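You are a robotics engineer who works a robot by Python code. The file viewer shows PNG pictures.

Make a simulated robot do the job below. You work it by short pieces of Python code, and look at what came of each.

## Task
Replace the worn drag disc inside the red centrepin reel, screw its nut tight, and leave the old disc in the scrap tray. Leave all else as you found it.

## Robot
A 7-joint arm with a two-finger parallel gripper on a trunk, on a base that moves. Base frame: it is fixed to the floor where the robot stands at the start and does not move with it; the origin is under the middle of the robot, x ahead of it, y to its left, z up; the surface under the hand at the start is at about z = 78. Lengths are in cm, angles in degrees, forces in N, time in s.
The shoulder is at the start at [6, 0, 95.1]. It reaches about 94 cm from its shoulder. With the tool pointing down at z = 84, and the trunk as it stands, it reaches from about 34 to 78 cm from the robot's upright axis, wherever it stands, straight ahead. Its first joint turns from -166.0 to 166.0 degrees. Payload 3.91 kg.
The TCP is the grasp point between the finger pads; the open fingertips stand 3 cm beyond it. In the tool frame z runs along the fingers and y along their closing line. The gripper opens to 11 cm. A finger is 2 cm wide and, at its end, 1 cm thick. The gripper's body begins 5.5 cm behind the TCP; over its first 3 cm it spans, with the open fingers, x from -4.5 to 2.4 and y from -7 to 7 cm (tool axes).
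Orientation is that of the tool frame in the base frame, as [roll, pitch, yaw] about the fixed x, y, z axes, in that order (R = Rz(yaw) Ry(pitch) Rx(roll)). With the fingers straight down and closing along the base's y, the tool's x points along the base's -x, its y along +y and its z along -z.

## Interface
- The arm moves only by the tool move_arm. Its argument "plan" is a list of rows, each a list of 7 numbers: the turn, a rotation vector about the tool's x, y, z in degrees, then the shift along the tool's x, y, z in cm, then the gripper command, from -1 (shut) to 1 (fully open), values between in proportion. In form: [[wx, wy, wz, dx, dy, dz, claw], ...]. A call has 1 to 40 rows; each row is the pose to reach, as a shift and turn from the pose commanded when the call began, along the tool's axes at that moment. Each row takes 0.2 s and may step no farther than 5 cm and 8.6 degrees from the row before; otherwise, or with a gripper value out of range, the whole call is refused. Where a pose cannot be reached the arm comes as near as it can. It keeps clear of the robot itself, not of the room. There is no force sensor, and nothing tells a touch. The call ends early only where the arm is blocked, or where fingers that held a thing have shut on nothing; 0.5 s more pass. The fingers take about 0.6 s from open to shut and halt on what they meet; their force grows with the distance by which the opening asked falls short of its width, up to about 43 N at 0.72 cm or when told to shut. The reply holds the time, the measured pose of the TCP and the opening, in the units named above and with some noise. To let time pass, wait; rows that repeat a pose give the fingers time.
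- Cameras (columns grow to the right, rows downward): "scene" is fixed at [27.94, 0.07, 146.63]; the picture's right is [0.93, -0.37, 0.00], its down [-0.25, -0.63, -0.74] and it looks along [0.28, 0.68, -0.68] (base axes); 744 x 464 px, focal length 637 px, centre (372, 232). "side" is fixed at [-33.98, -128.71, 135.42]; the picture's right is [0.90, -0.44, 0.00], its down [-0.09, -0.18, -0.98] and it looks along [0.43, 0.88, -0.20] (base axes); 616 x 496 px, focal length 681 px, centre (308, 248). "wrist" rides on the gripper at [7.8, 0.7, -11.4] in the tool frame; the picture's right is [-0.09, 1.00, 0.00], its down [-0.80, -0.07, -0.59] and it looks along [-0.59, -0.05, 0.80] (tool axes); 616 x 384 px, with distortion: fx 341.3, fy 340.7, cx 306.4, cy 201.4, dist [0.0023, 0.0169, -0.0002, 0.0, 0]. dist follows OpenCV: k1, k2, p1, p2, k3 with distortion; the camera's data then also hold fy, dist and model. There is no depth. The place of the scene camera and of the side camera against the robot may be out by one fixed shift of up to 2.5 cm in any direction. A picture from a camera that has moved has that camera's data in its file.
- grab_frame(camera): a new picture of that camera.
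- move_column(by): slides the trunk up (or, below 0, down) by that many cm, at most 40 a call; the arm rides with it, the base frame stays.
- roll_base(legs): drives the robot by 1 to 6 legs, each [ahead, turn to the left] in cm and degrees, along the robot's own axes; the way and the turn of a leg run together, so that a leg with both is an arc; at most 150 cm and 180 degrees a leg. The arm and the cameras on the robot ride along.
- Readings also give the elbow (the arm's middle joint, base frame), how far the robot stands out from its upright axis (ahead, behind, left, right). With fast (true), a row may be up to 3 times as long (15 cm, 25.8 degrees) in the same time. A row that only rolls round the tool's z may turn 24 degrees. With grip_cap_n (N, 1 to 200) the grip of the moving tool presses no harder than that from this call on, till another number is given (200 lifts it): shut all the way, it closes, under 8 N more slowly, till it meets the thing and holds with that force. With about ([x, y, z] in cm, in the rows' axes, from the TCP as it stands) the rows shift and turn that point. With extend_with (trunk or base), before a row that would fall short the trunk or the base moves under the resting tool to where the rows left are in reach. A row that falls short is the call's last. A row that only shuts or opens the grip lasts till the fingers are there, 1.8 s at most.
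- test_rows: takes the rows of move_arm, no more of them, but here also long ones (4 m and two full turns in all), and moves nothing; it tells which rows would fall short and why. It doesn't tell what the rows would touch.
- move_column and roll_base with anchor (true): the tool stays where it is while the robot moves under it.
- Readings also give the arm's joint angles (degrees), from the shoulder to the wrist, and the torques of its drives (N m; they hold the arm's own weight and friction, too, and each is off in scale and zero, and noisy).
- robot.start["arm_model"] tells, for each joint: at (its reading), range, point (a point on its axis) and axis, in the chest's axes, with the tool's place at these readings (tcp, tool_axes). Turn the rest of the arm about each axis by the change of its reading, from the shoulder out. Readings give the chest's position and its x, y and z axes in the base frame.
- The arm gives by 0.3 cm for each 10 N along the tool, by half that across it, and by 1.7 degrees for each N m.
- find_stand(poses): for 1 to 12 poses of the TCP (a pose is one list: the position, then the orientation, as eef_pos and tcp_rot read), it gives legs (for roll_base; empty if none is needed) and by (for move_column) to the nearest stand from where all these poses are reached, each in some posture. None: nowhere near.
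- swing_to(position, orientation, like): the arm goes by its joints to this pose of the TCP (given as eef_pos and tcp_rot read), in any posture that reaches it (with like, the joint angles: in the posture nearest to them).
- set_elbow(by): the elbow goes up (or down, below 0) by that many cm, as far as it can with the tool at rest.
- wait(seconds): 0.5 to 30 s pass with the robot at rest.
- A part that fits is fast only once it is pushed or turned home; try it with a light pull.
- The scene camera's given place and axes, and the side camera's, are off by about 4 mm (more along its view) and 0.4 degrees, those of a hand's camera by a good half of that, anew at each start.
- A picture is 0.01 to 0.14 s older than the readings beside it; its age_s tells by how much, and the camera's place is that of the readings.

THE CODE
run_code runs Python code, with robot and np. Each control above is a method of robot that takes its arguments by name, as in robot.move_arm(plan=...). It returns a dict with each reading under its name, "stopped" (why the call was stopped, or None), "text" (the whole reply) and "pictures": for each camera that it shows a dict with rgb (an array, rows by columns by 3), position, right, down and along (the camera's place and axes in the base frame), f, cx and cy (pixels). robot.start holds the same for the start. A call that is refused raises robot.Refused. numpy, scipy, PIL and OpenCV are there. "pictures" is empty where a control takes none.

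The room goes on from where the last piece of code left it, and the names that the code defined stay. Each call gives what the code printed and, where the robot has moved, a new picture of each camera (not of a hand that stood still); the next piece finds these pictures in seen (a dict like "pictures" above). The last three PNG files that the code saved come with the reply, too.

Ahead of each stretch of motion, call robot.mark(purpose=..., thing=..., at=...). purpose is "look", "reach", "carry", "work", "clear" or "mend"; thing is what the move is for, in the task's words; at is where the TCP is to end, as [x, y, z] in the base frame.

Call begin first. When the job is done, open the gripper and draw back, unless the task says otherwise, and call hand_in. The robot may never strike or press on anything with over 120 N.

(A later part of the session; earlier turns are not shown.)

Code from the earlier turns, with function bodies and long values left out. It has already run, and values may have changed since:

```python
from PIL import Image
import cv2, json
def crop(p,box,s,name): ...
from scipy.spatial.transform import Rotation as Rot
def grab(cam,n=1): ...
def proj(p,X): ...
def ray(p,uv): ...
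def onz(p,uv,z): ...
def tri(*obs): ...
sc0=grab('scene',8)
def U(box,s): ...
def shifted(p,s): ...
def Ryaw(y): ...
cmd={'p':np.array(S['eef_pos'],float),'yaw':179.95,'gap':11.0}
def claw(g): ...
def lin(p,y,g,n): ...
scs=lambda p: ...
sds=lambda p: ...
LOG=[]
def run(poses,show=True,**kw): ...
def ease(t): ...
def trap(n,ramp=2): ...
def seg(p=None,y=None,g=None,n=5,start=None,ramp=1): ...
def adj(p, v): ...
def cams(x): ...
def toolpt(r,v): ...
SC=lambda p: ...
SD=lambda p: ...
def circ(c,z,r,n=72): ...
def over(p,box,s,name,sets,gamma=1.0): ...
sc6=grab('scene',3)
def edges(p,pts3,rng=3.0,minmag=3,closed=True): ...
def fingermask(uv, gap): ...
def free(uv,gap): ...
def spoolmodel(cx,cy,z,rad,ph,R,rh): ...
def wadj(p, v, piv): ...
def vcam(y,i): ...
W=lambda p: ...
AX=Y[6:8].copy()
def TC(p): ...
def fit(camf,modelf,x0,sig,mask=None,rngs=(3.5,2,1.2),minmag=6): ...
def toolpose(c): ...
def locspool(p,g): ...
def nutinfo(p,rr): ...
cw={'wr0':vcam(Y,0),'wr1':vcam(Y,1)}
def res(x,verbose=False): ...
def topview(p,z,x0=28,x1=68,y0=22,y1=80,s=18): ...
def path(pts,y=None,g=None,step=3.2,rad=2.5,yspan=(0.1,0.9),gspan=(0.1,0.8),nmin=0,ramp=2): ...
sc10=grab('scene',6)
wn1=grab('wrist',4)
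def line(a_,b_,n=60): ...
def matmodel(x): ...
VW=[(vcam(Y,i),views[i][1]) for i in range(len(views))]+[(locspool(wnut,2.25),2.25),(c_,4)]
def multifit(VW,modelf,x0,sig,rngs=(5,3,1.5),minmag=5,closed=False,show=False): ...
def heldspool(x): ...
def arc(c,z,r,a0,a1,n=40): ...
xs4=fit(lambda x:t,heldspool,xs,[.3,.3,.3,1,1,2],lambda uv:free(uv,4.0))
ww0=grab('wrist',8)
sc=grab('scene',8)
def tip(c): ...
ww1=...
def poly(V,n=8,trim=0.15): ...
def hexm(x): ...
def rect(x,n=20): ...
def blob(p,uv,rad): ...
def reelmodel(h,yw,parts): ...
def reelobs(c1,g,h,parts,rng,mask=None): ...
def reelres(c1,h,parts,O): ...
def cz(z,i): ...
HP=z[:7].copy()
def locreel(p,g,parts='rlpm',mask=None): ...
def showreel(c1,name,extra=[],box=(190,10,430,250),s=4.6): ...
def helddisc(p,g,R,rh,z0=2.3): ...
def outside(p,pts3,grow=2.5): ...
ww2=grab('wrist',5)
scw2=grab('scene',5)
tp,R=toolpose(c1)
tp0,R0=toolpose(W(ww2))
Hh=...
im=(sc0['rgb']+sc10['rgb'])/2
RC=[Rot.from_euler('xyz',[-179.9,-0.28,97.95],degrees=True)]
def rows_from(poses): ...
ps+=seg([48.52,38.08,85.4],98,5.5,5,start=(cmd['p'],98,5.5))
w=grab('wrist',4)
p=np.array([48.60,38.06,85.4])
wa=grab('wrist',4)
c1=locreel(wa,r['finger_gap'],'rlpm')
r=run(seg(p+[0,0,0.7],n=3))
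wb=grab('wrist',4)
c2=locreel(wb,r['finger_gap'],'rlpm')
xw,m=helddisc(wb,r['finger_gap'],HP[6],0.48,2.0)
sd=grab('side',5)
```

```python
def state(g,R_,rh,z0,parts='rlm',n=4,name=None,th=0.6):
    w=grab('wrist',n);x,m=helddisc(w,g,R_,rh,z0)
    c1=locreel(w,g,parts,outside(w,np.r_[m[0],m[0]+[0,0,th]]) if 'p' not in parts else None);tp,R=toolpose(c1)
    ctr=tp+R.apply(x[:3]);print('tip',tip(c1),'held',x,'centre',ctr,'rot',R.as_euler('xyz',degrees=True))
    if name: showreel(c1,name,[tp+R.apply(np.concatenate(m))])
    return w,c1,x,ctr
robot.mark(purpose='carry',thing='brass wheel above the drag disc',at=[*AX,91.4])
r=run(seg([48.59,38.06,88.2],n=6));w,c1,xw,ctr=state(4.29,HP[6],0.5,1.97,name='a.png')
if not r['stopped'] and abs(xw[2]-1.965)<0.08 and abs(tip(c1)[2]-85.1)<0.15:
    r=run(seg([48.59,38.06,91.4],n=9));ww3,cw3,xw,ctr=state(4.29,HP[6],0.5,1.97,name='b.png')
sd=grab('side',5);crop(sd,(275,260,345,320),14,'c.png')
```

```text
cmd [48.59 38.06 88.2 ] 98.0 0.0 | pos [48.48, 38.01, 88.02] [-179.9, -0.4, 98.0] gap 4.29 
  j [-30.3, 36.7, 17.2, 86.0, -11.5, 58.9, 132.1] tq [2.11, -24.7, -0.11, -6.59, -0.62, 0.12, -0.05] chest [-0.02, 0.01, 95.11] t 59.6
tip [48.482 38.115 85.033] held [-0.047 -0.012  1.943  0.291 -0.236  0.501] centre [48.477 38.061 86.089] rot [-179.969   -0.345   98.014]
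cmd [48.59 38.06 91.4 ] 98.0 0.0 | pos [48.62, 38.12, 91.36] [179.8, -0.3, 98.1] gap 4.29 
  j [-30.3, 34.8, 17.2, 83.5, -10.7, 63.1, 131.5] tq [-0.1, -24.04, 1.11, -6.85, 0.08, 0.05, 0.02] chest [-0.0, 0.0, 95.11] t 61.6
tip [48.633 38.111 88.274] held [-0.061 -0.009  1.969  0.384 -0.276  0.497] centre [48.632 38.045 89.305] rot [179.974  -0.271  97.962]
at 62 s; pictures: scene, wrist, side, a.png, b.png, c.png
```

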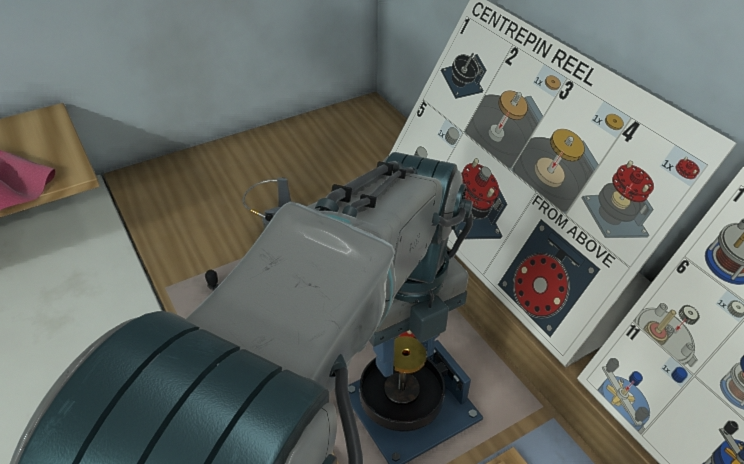

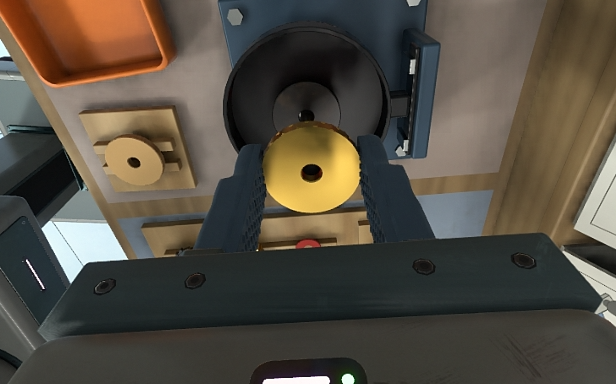

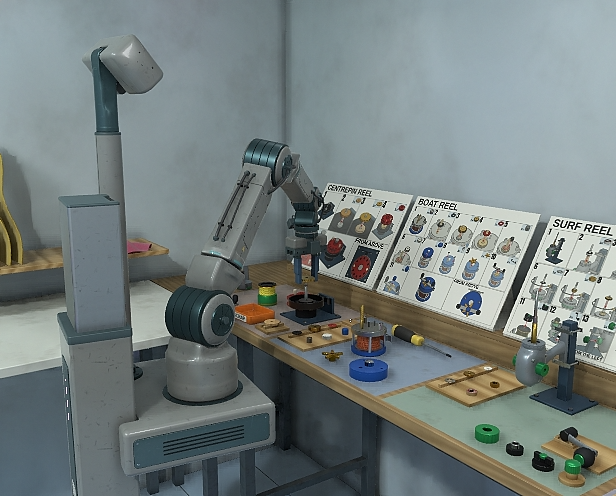

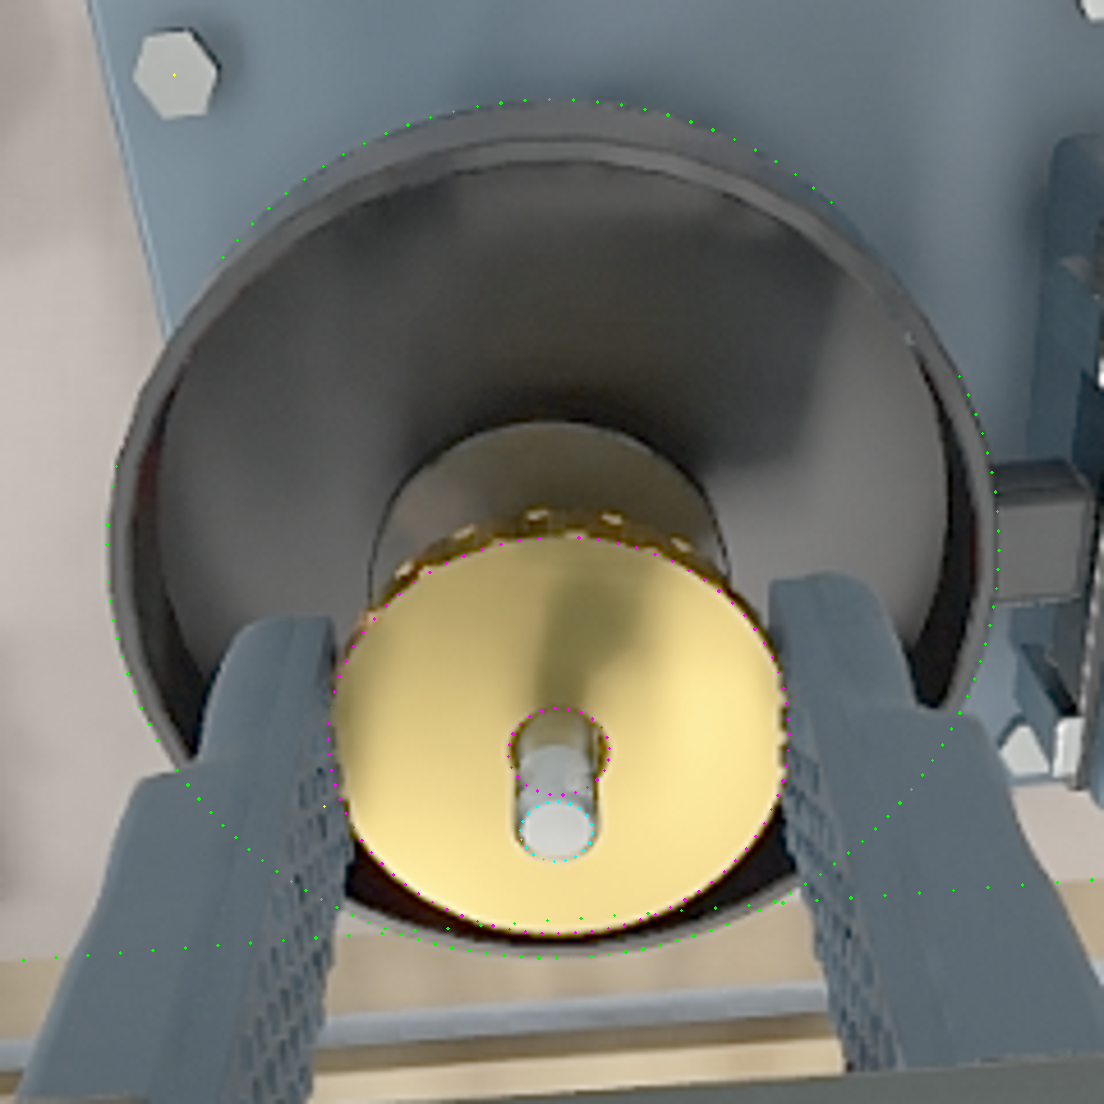

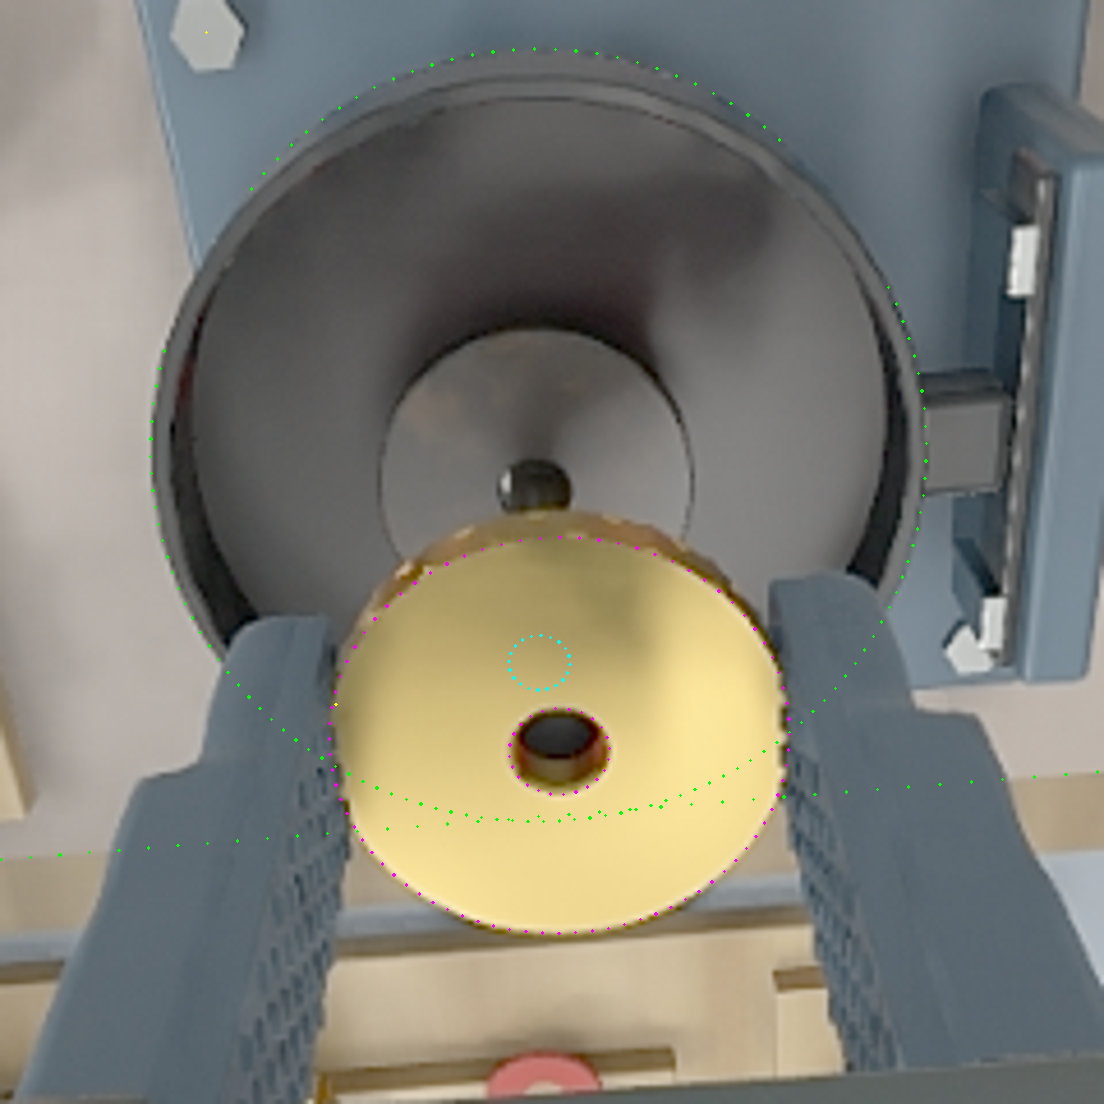

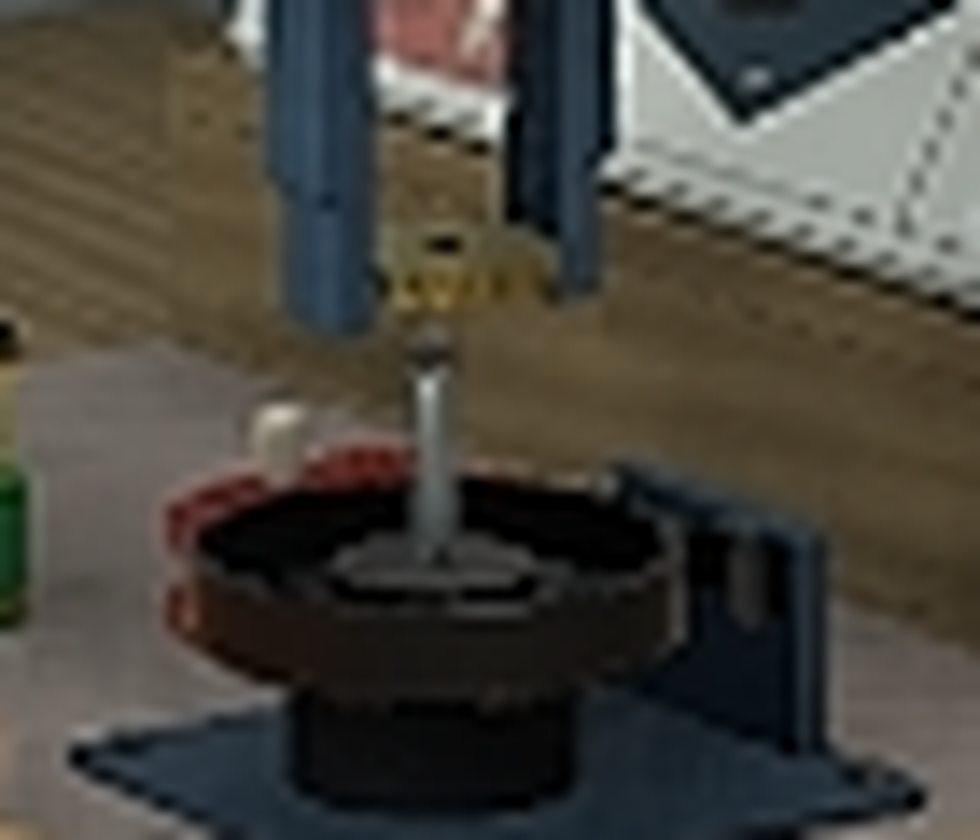

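```python
sc=grab('scene',5)
xo=multifit([(cw3,4.29),(c1,4.29)],lambda x:[arc(AX,x[0],x[1],10,186,60)],[82.7,2.08],[.3,.1],rngs=(2,1.2),minmag=3,show=True);print('old disc',xo)
print('wheel bottom',multifit([(TC(ww3),4.29)],lambda x:[arc(xw,x[0],0.497,130,230,16)],[2.6],[.3],rngs=(1.5,1.0)))
robot.mark(purpose='carry',thing='brass wheel above the drag disc',at=[53.25,50.9,83.65])
WP=np.array([53.28,50.94])
ps=path([[*WP,92.0],[*WP,84.5]],98,rad=5,step=3.0)+[(np.r_[WP,83.95],98,0),(np.r_[WP,83.63],98,0)]
r=run(ps);w=grab('wrist',4);x,m=helddisc(w,4.29,HP[6],0.5,1.97);print(x)
t=TC(w);mk=outside(w,np.r_[m[0],m[0]+[0,0,.6]]);xs5=fit(lambda x:t,heldspool,xs4+[-0.14,0,0.47,0,0,0],[.3,.3,.3,1,1,2],lambda uv:free(uv,4.29)&mk(uv));print(xs5)
over(t,(190,10,430,250),4.6,'a.png',[np.concatenate(m),np.concatenate(heldspool(xs5))],0.6)
```

```text
n 112 rms 0.5989754258011861 sd [0.022 0.005]
old disc [82.671  2.084]
wheel bottom [2.62]
cmd [53.28 50.94 83.63] 98.0 0.0 | pos [53.31, 51.03, 83.64] [179.7, 0.0, 98.1] gap 4.29 
  j [-41.1, 60.9, 16.2, 46.7, -14.9, 73.7, 135.4] tq [-0.57, -29.4, 1.08, -6.68, 0.11, 0.11, 0.02] chest [-0.03, 0.02, 95.03] t 64.3
[-0.053 -0.013  1.958  0.262 -0.27   0.496]
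[ -0.161  -0.016   3.794   0.362  -0.145 -97.572]
at 64 s; pictures: scene, wrist, side, a.png
```

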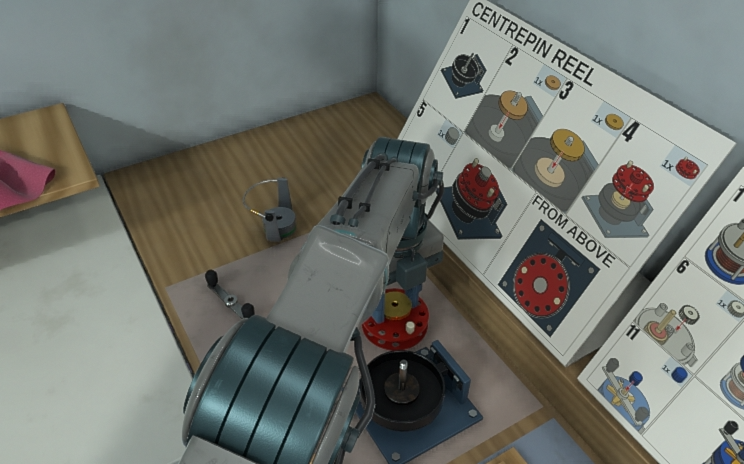

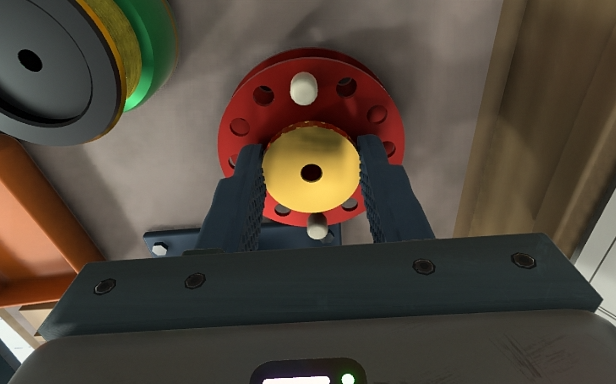

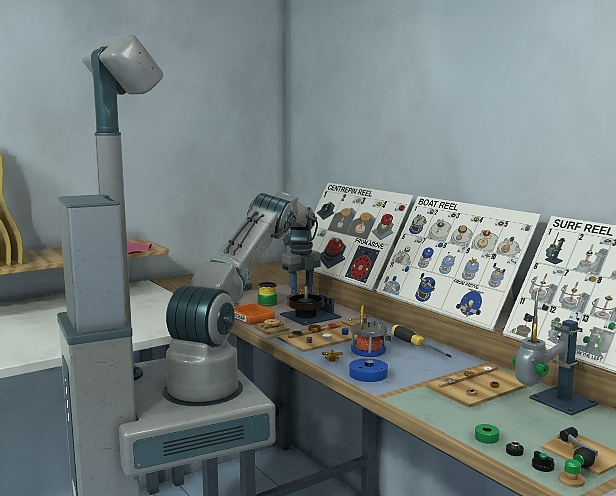

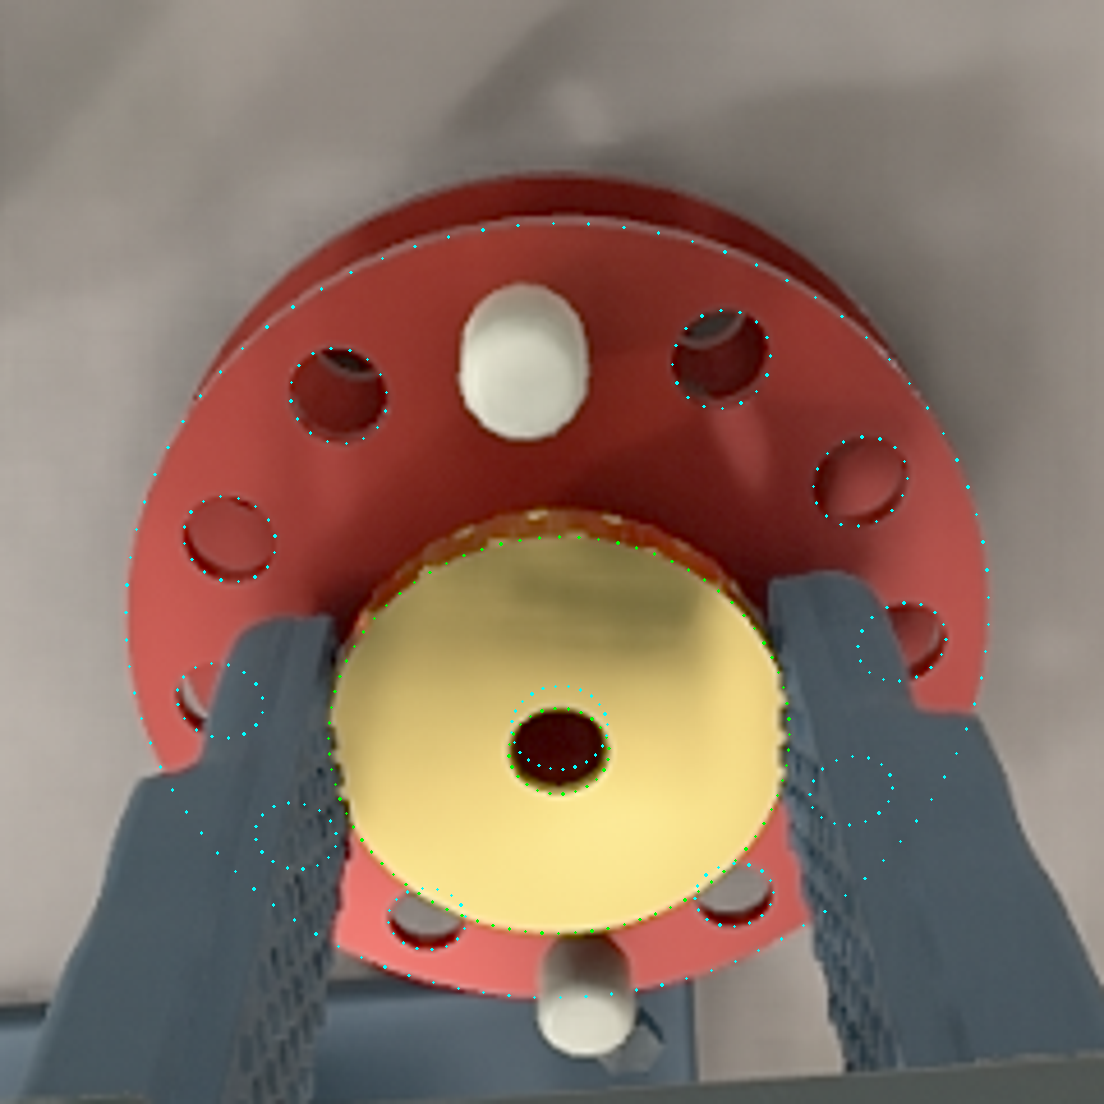

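```python
robot.mark(purpose='clear',thing='brass wheel above the drag disc',at=[53.25,50.9,83.65])
r=run([(cmd['p'],98,5.5)]);wwp=grab('wrist',4);xwp,m=helddisc(wwp,5.5,HP[6],0.5,1.97);tp,R=toolpose(W(wwp));WHEEL=tp+R.apply(xwp[:3]);print(xwp,WHEEL)
robot.mark(purpose='reach',thing='worn drag disc',at=[*AX,84.85])
ps=path([[*WP,92.5],[48.52,38.05,92.8],[48.52,38.05,86.0]],98,5.2,rad=[4.5,2.0],gspan=(0.4,0.7))+[(np.array([48.55,38.05,85.35]),98,5.2),(np.array([48.55,38.05,84.97]),98,5.2)]
r=run(ps);w=grab('wrist',4);c1=locreel(w,5.2,'rlpm');print('tip',tip(c1))
showreel(c1,'a.png',[circ(AX,82.67,2.084)])
```

```text
cmd [53.28 50.94 83.63] 98.0 5.5 | pos [53.09, 51.11, 83.55] [179.7, 0.0, 98.1] gap 5.48 
  j [-41.2, 61.0, 16.2, 46.7, -14.9, 73.7, 135.5] tq [0.01, -30.43, 1.2, -6.83, -0.03, 0.04, 0.03] chest [-0.04, 0.02, 95.02] t 64.8
[-0.098 -0.006  1.846  0.274 -0.153  0.495] [53.188 51.038 81.626]
cmd [48.55 38.05 84.97] 98.0 5.2 | pos [48.43, 38.13, 84.93] [179.9, -0.3, 98.0] gap 5.2 
  j [-30.7, 38.9, 16.4, 87.8, -12.3, 55.0, 132.7] tq [-0.68, -23.31, 1.2, -5.54, 0.13, -0.03, -0.01] chest [-0.04, 0.01, 95.08] t 67.7
tip [48.451 37.996 81.827]
at 68 s; pictures: scene, wrist, side, a.png
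```

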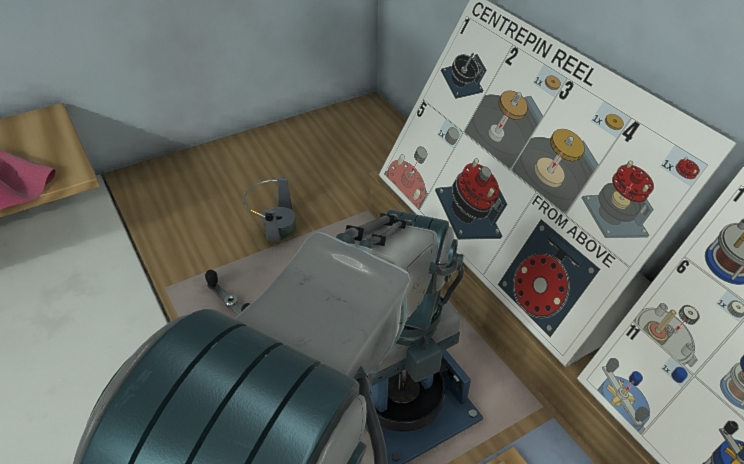

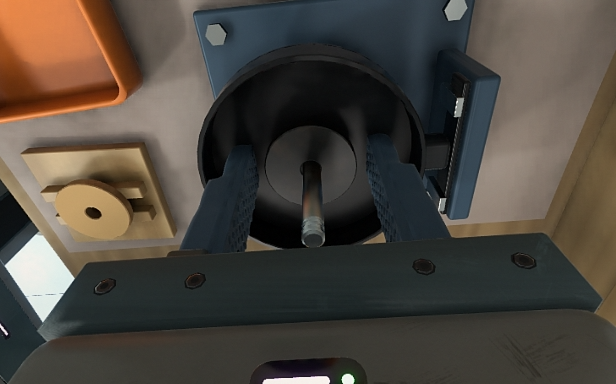

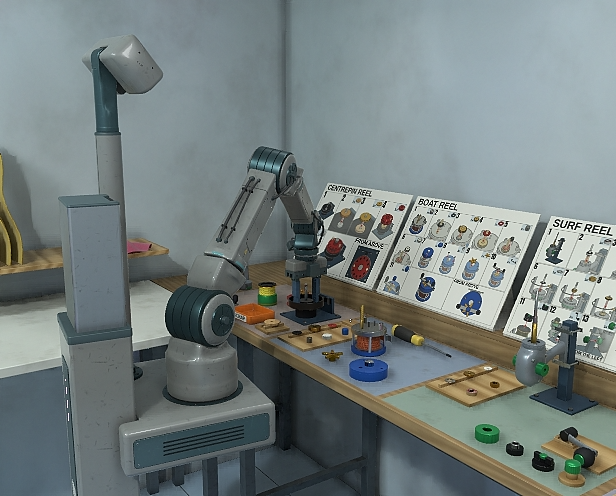

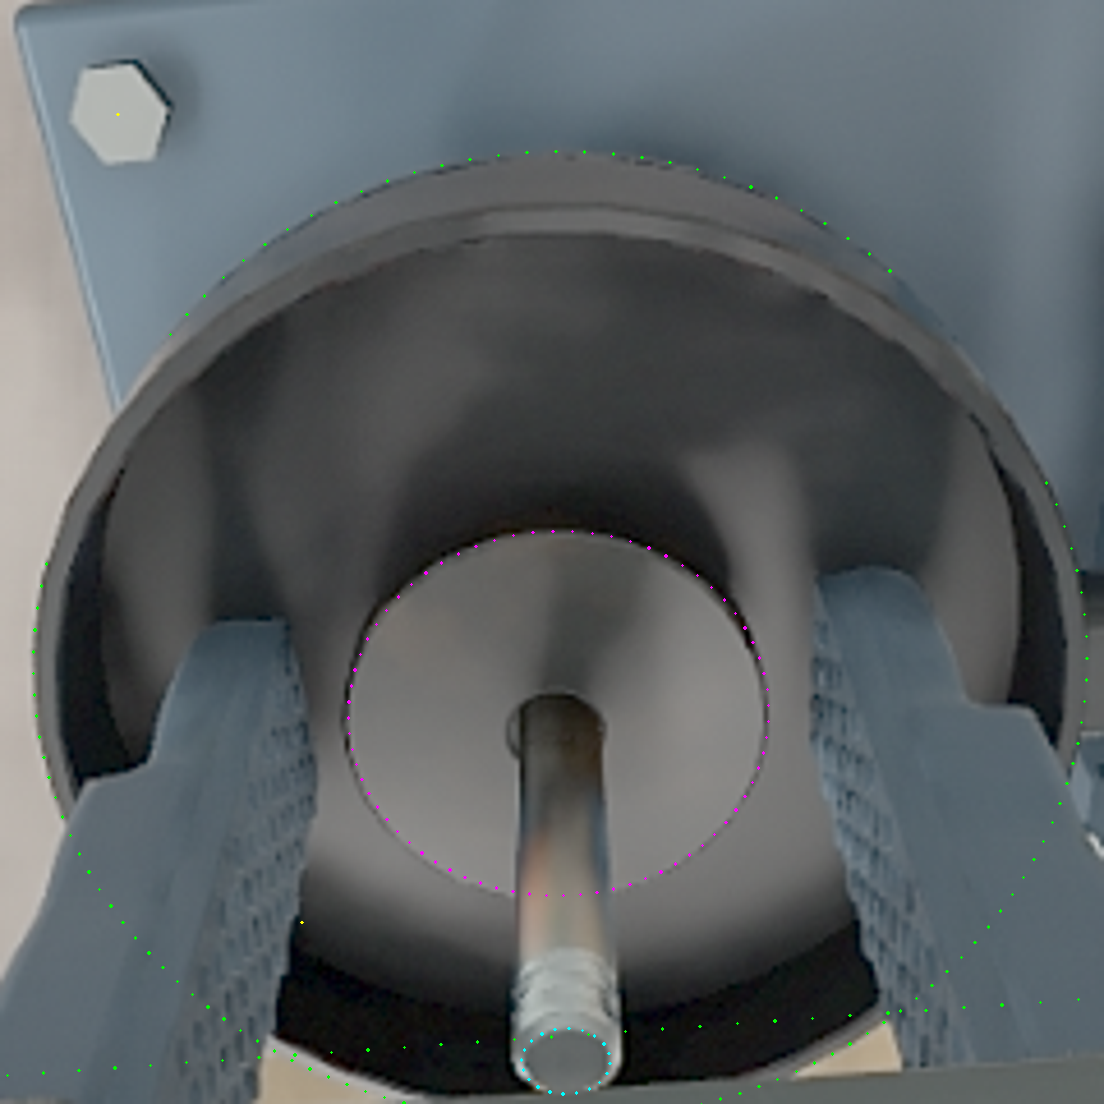

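```python
r=run([(np.array([48.54,38.10,84.97]),98,0)]);g=r['finger_gap'];w,c1,xo,ctr=state(g,2.084,0.48,2.15,'rlpm',name='a.png')
robot.mark(purpose='carry',thing='worn drag disc',at=[*AX,91.4])
r=run(seg([48.46,38.10,87.6],n=7));w,c1,xo2,ctr=state(g,2.084,0.48,2.15,name='b.png')
if not r['stopped'] and abs(xo2[2]-xo[2])<0.12 and abs(tip(c1)[2]-84.5)<0.2:
    r=run(seg([48.41,38.10,91.4],n=10));wo3,co3,xo3,ctr=state(g,2.084,0.48,2.15,name='c.png')
```

```text
cmd [48.54 38.1  84.97] 98.0 0.0 | pos [48.42, 38.15, 84.93] [179.9, -0.3, 98.0] gap 3.89 
  j [-30.8, 38.9, 16.4, 87.8, -12.3, 55.1, 132.8] tq [-0.23, -23.82, 0.94, -6.56, 0.06, -0.08, -0.03] chest [-0.04, 0.02, 95.07] t 68.3
tip [48.442 38.013 81.815] held [ 0.115 -0.023  2.097 -0.857 -0.638  0.426] centre [48.404 38.122 82.719] rot [-179.965   -0.139   98.011]
cmd [48.46 38.1  87.6 ] 98.0 0.0 | pos [48.45, 38.1, 87.55] [179.9, -0.2, 98.0] gap 3.89 
  j [-30.8, 36.9, 16.6, 86.4, -11.5, 58.2, 132.3] tq [-2.31, -24.83, 2.35, -6.78, 0.64, 0.15, -0.06] chest [-0.01, 0.01, 95.07] t 70.1
tip [48.419 38.071 84.43 ] held [ 0.159 -0.022  1.977 -1.103 -0.767  0.458] centre [48.375 38.224 85.453] rot [179.961  -0.073  97.925]
cmd [48.41 38.1  91.4 ] 98.0 0.0 | pos [48.25, 38.11, 91.4] [179.9, -0.3, 98.0] gap 3.89 
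  j [-30.8, 34.4, 16.8, 84.1, -10.4, 63.0, 131.5] tq [-0.02, -23.26, 0.81, -6.59, 0.03, 0.08, -0.03] chest [-0.04, 0.02, 95.07] t 72.4
tip [48.255 38.127 88.311] held [ 0.068 -0.023  2.086 -1.293 -0.367  0.498] centre [48.224 38.187 89.225] rot [-179.939   -0.254   98.041]
at 72 s; pictures: scene, wrist, side, a.png, b.png, c.png
```

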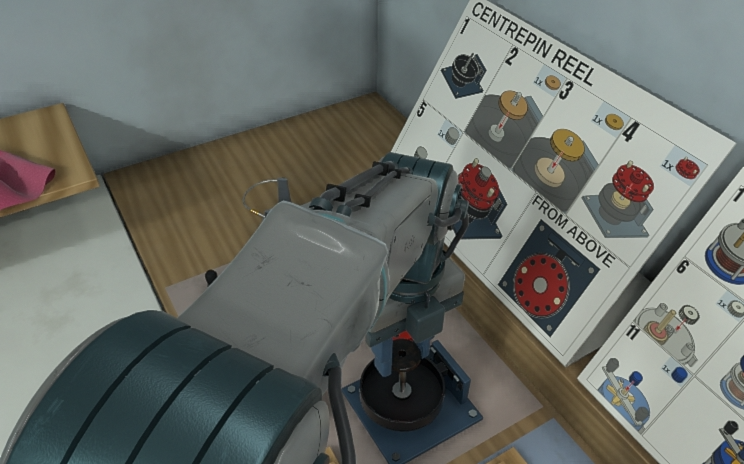

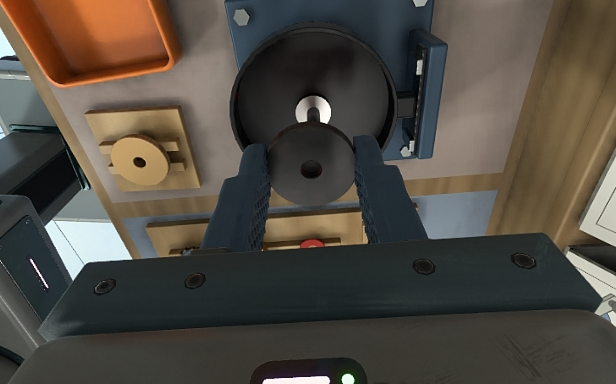

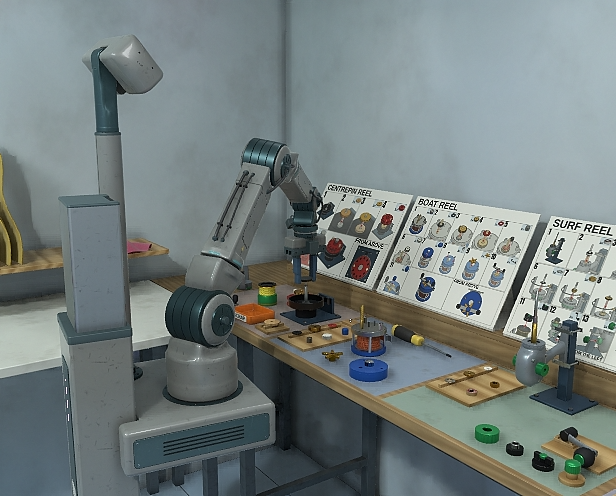

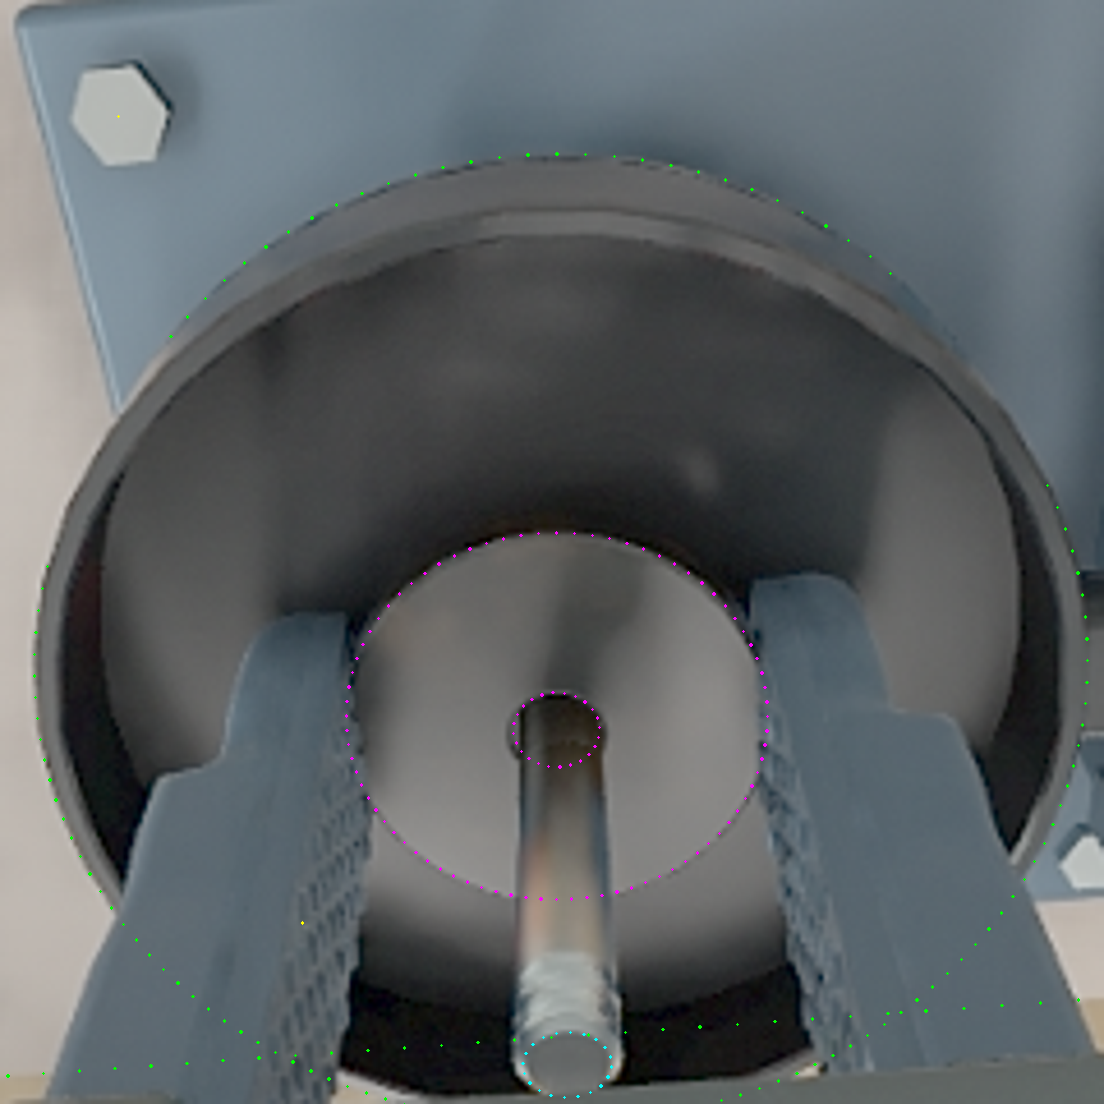

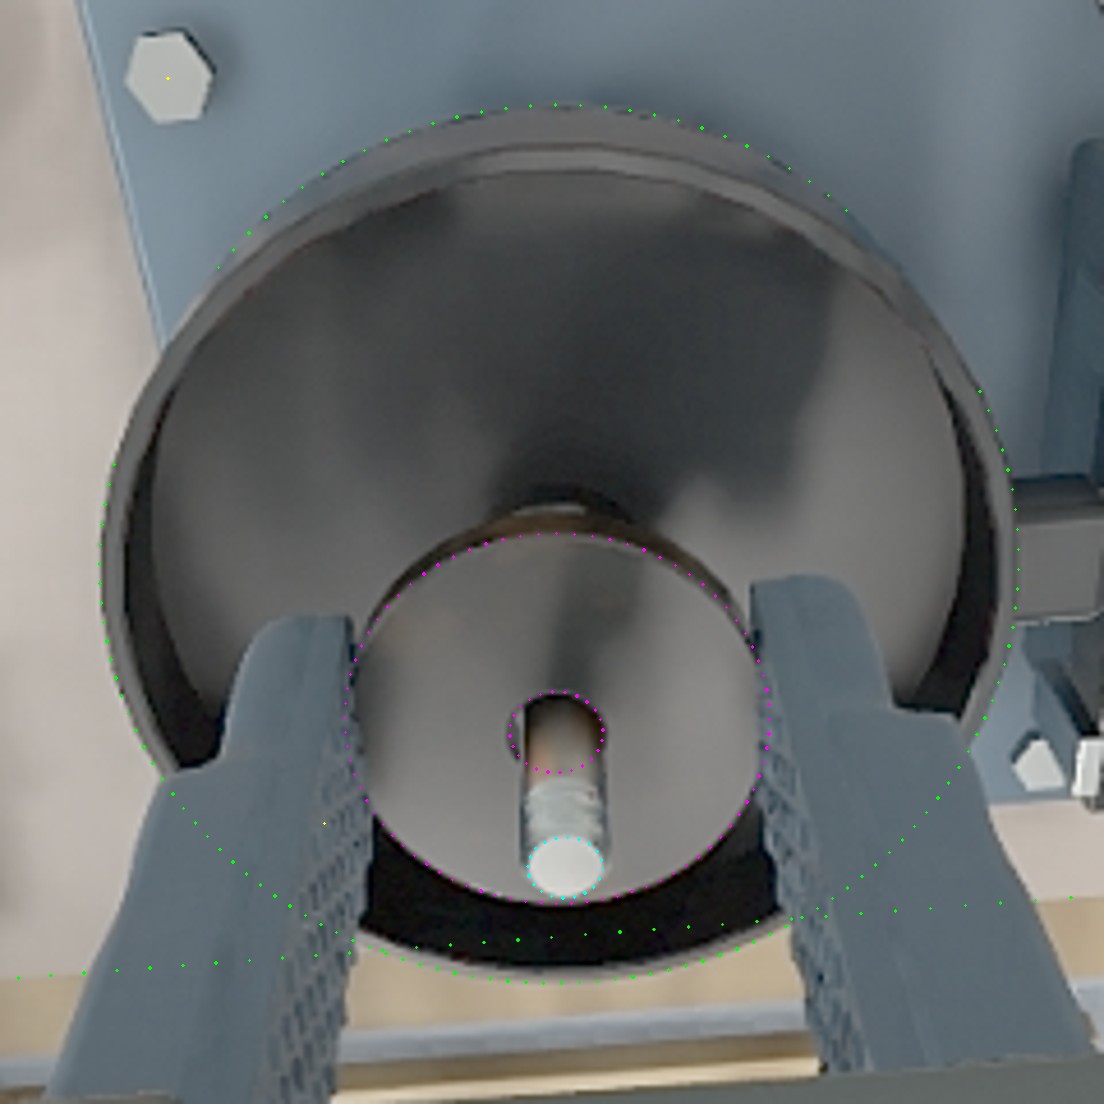

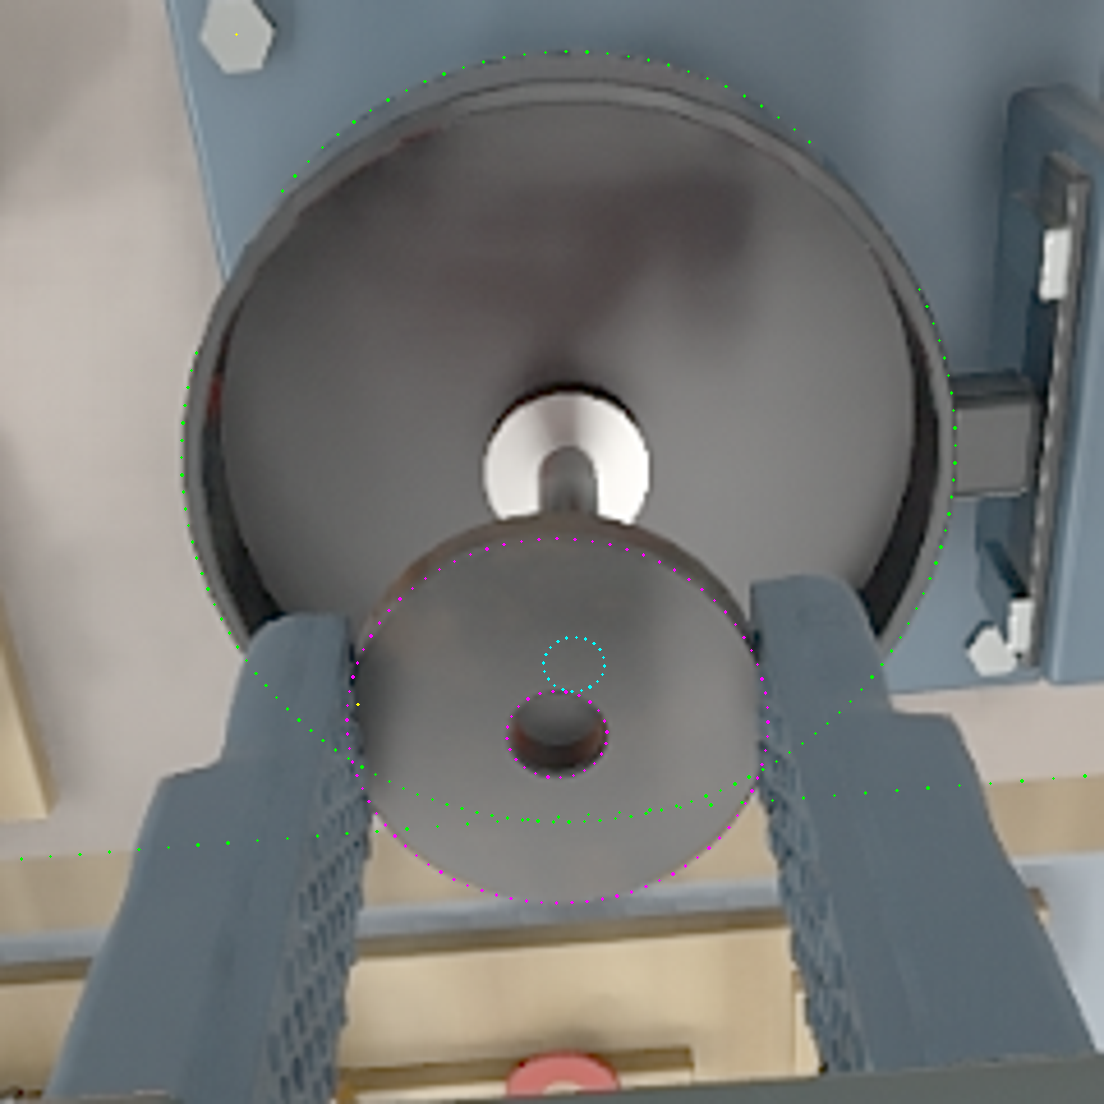

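```python
sc=grab('scene',6);sd=grab('side',6)
xc=multifit([(co3,3.89)],lambda x:[arc(x[2:],x[0],x[1],-20,215,50)],[82.17,1.1,*AX],[.03,.1,.1,.1],rngs=(2,1.2),show=True);print('collar',xc)
cs=[tri((cw['wr0'],u),(SC(sc6),v)) for u,v in [((323,42),(264,446)),((434,6),(225,383)),((440,93),(283,351)),((343,121),(327,411))]]
print(cs)
ctr=np.mean([c_[0] for c_ in cs],0)
xt=multifit([(cw['wr0'],11),(SC(sc6),None),VW[1],VW[2],VW[6],VW[7],(W(wn1),3.6)],lambda x:rect(x,20),[*ctr,10,8.0,10.2],[1,1,1,5,1,1],rngs=(4,2,1.2),show=True);print(xt)
fl=lambda z:np.concatenate(rect([xt[0],xt[1],z,*xt[3:]]))
over(VW[7][0],(10,70,230,250),5,'a.png',[fl(xt[2]),fl(77.65),fl(78.05)],0.8)
over(W(wn1),(0,80,250,300),4.5,'b.png',[fl(xt[2]),fl(77.65),fl(78.05)],0.8)
over(cw['wr0'],(310,0,450,130),8,'c.png',[fl(xt[2]),fl(77.65),fl(78.05)],0.8)
```

```text
n 54 rms 0.2154793739945172 sd [0.03  0.006 0.006 0.015]
collar [82.169  1.111 48.441 38.121]
[(array([31.261, 38.172, 80.186]), [array([0.5, 1.5]), array([-1.1,  0.9])]), (array([29.109, 48.847, 79.29 ]), [array([0.1, 0.1]), array([-0.1,  0.1])]), (array([37.166, 50.252, 80.229]), [array([-0.3, -0.6]), array([ 0.3, -0.4])]), (array([39.554, 39.906, 80.066]), [array([-0. , -0.1]), array([ 0., -0.])])]
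n 446 rms 0.6242636888383127 sd [0.004 0.003 0.006 0.055 0.007 0.006]
[34.434 44.222 80.153 12.594  8.207 10.566]
at 72 s; pictures: a.png, b.png, c.png
```

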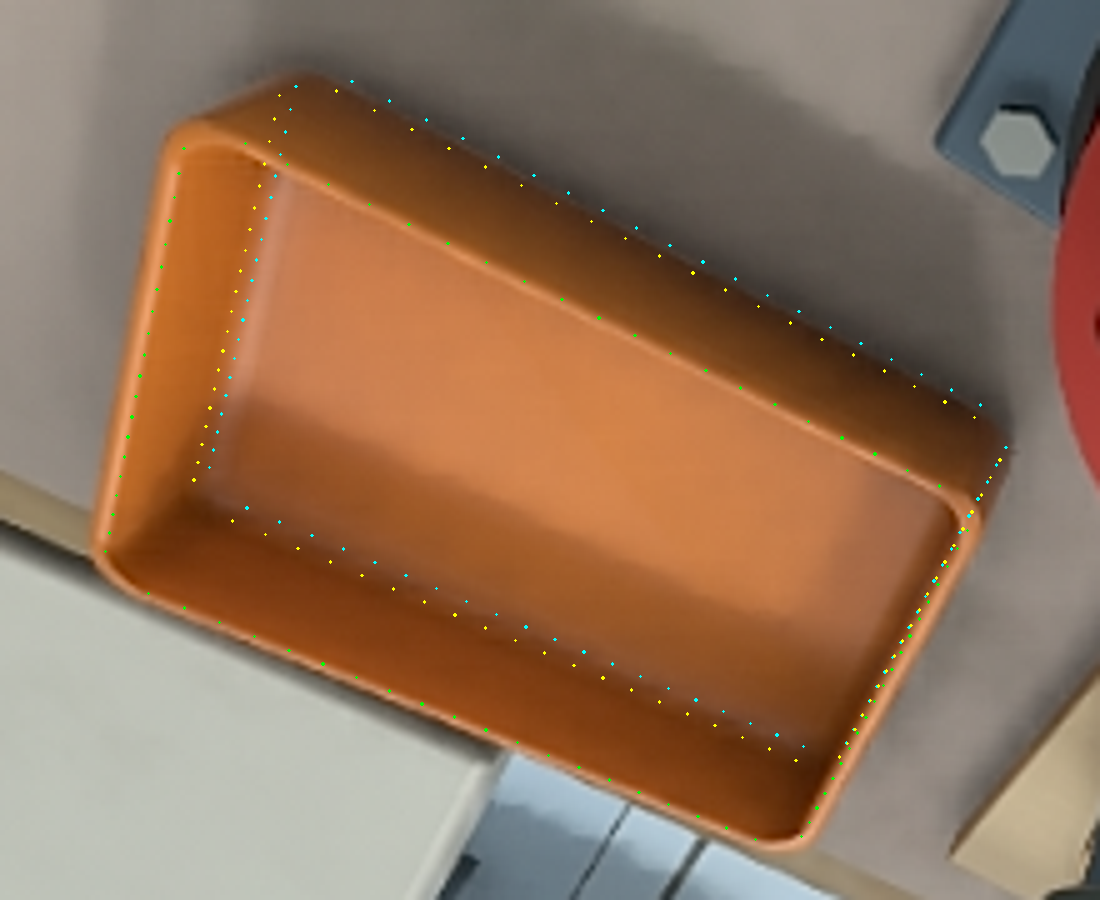

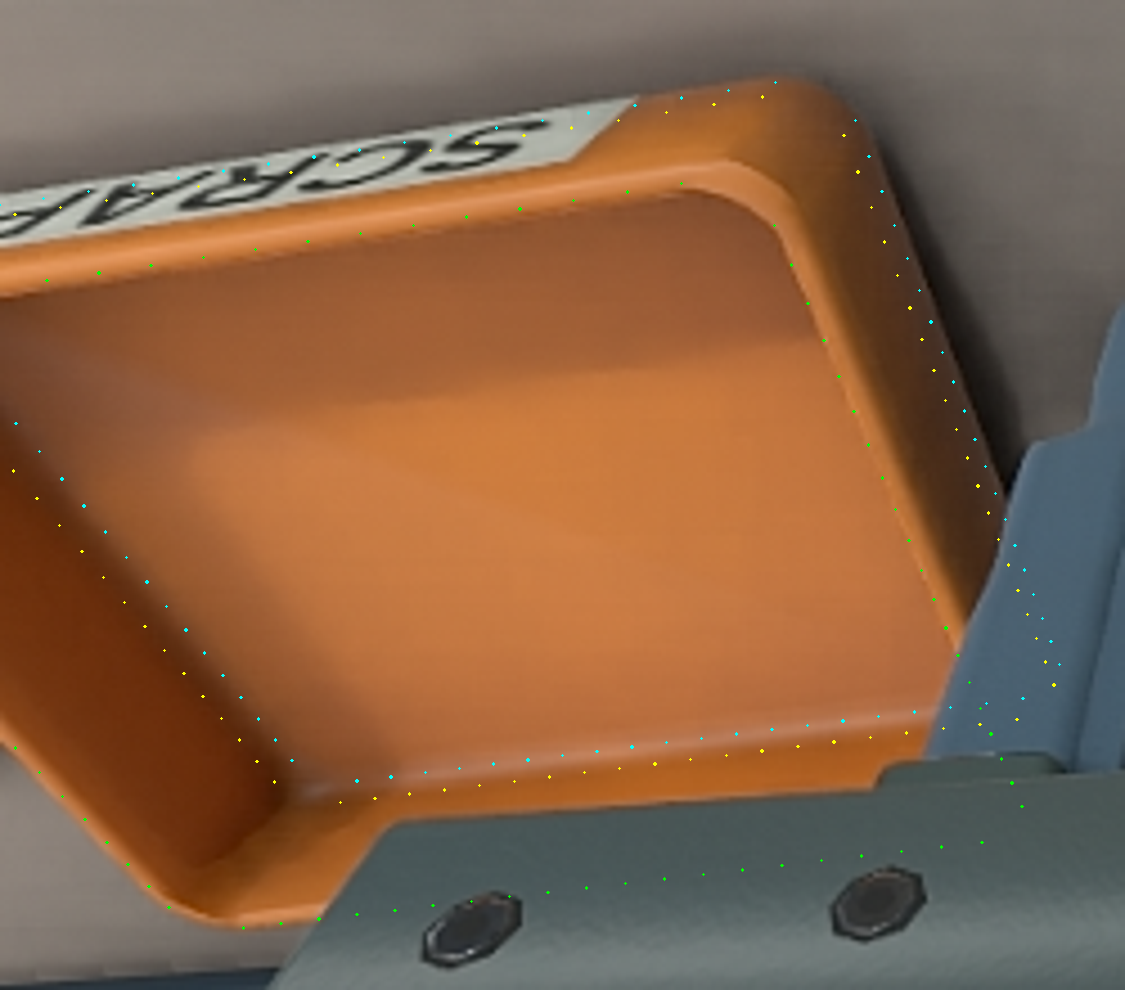

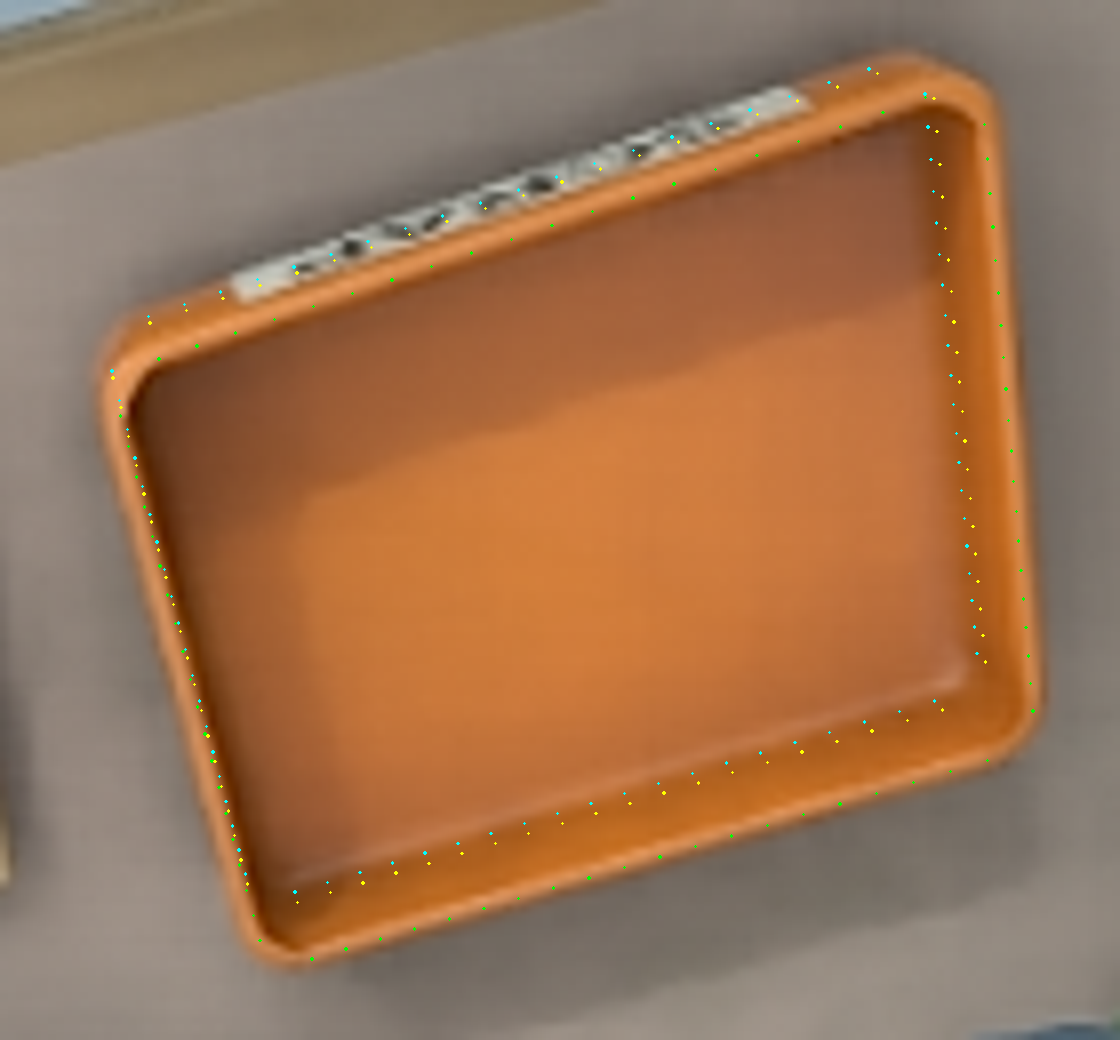

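```python
TR=np.array([34.4,44.2])
robot.mark(purpose='carry',thing='worn drag disc to the scrap tray',at=[*TR,81.1])
ps=path([[*TR,92.0],[*TR,81.6]],188,rad=6,yspan=(0.0,0.9))+[(np.r_[TR,81.12],188,0)]
r=run(ps);w=grab('wrist',3);print(helddisc(w,3.89,2.084,0.49,2.1)[0]);crop(w,(150,10,470,260),3.5,'a.png')
```

```text
cmd [34.4  44.2  81.12] 188.0 0.0 | pos [34.27, 44.21, 81.38] [180.0, 0.1, -172.0] gap 3.89 
  j [-31.4, 40.8, 36.3, 99.3, -30.4, 50.0, 73.1] tq [-0.85, -18.01, 1.82, -3.36, -0.08, 0.01, -0.07] chest [-0.06, -0.0, 95.06] t 75.4
[ 0.166 -0.02   1.987 -0.907 -0.141  0.458]
at 75 s; pictures: scene, wrist, side, a.png
```

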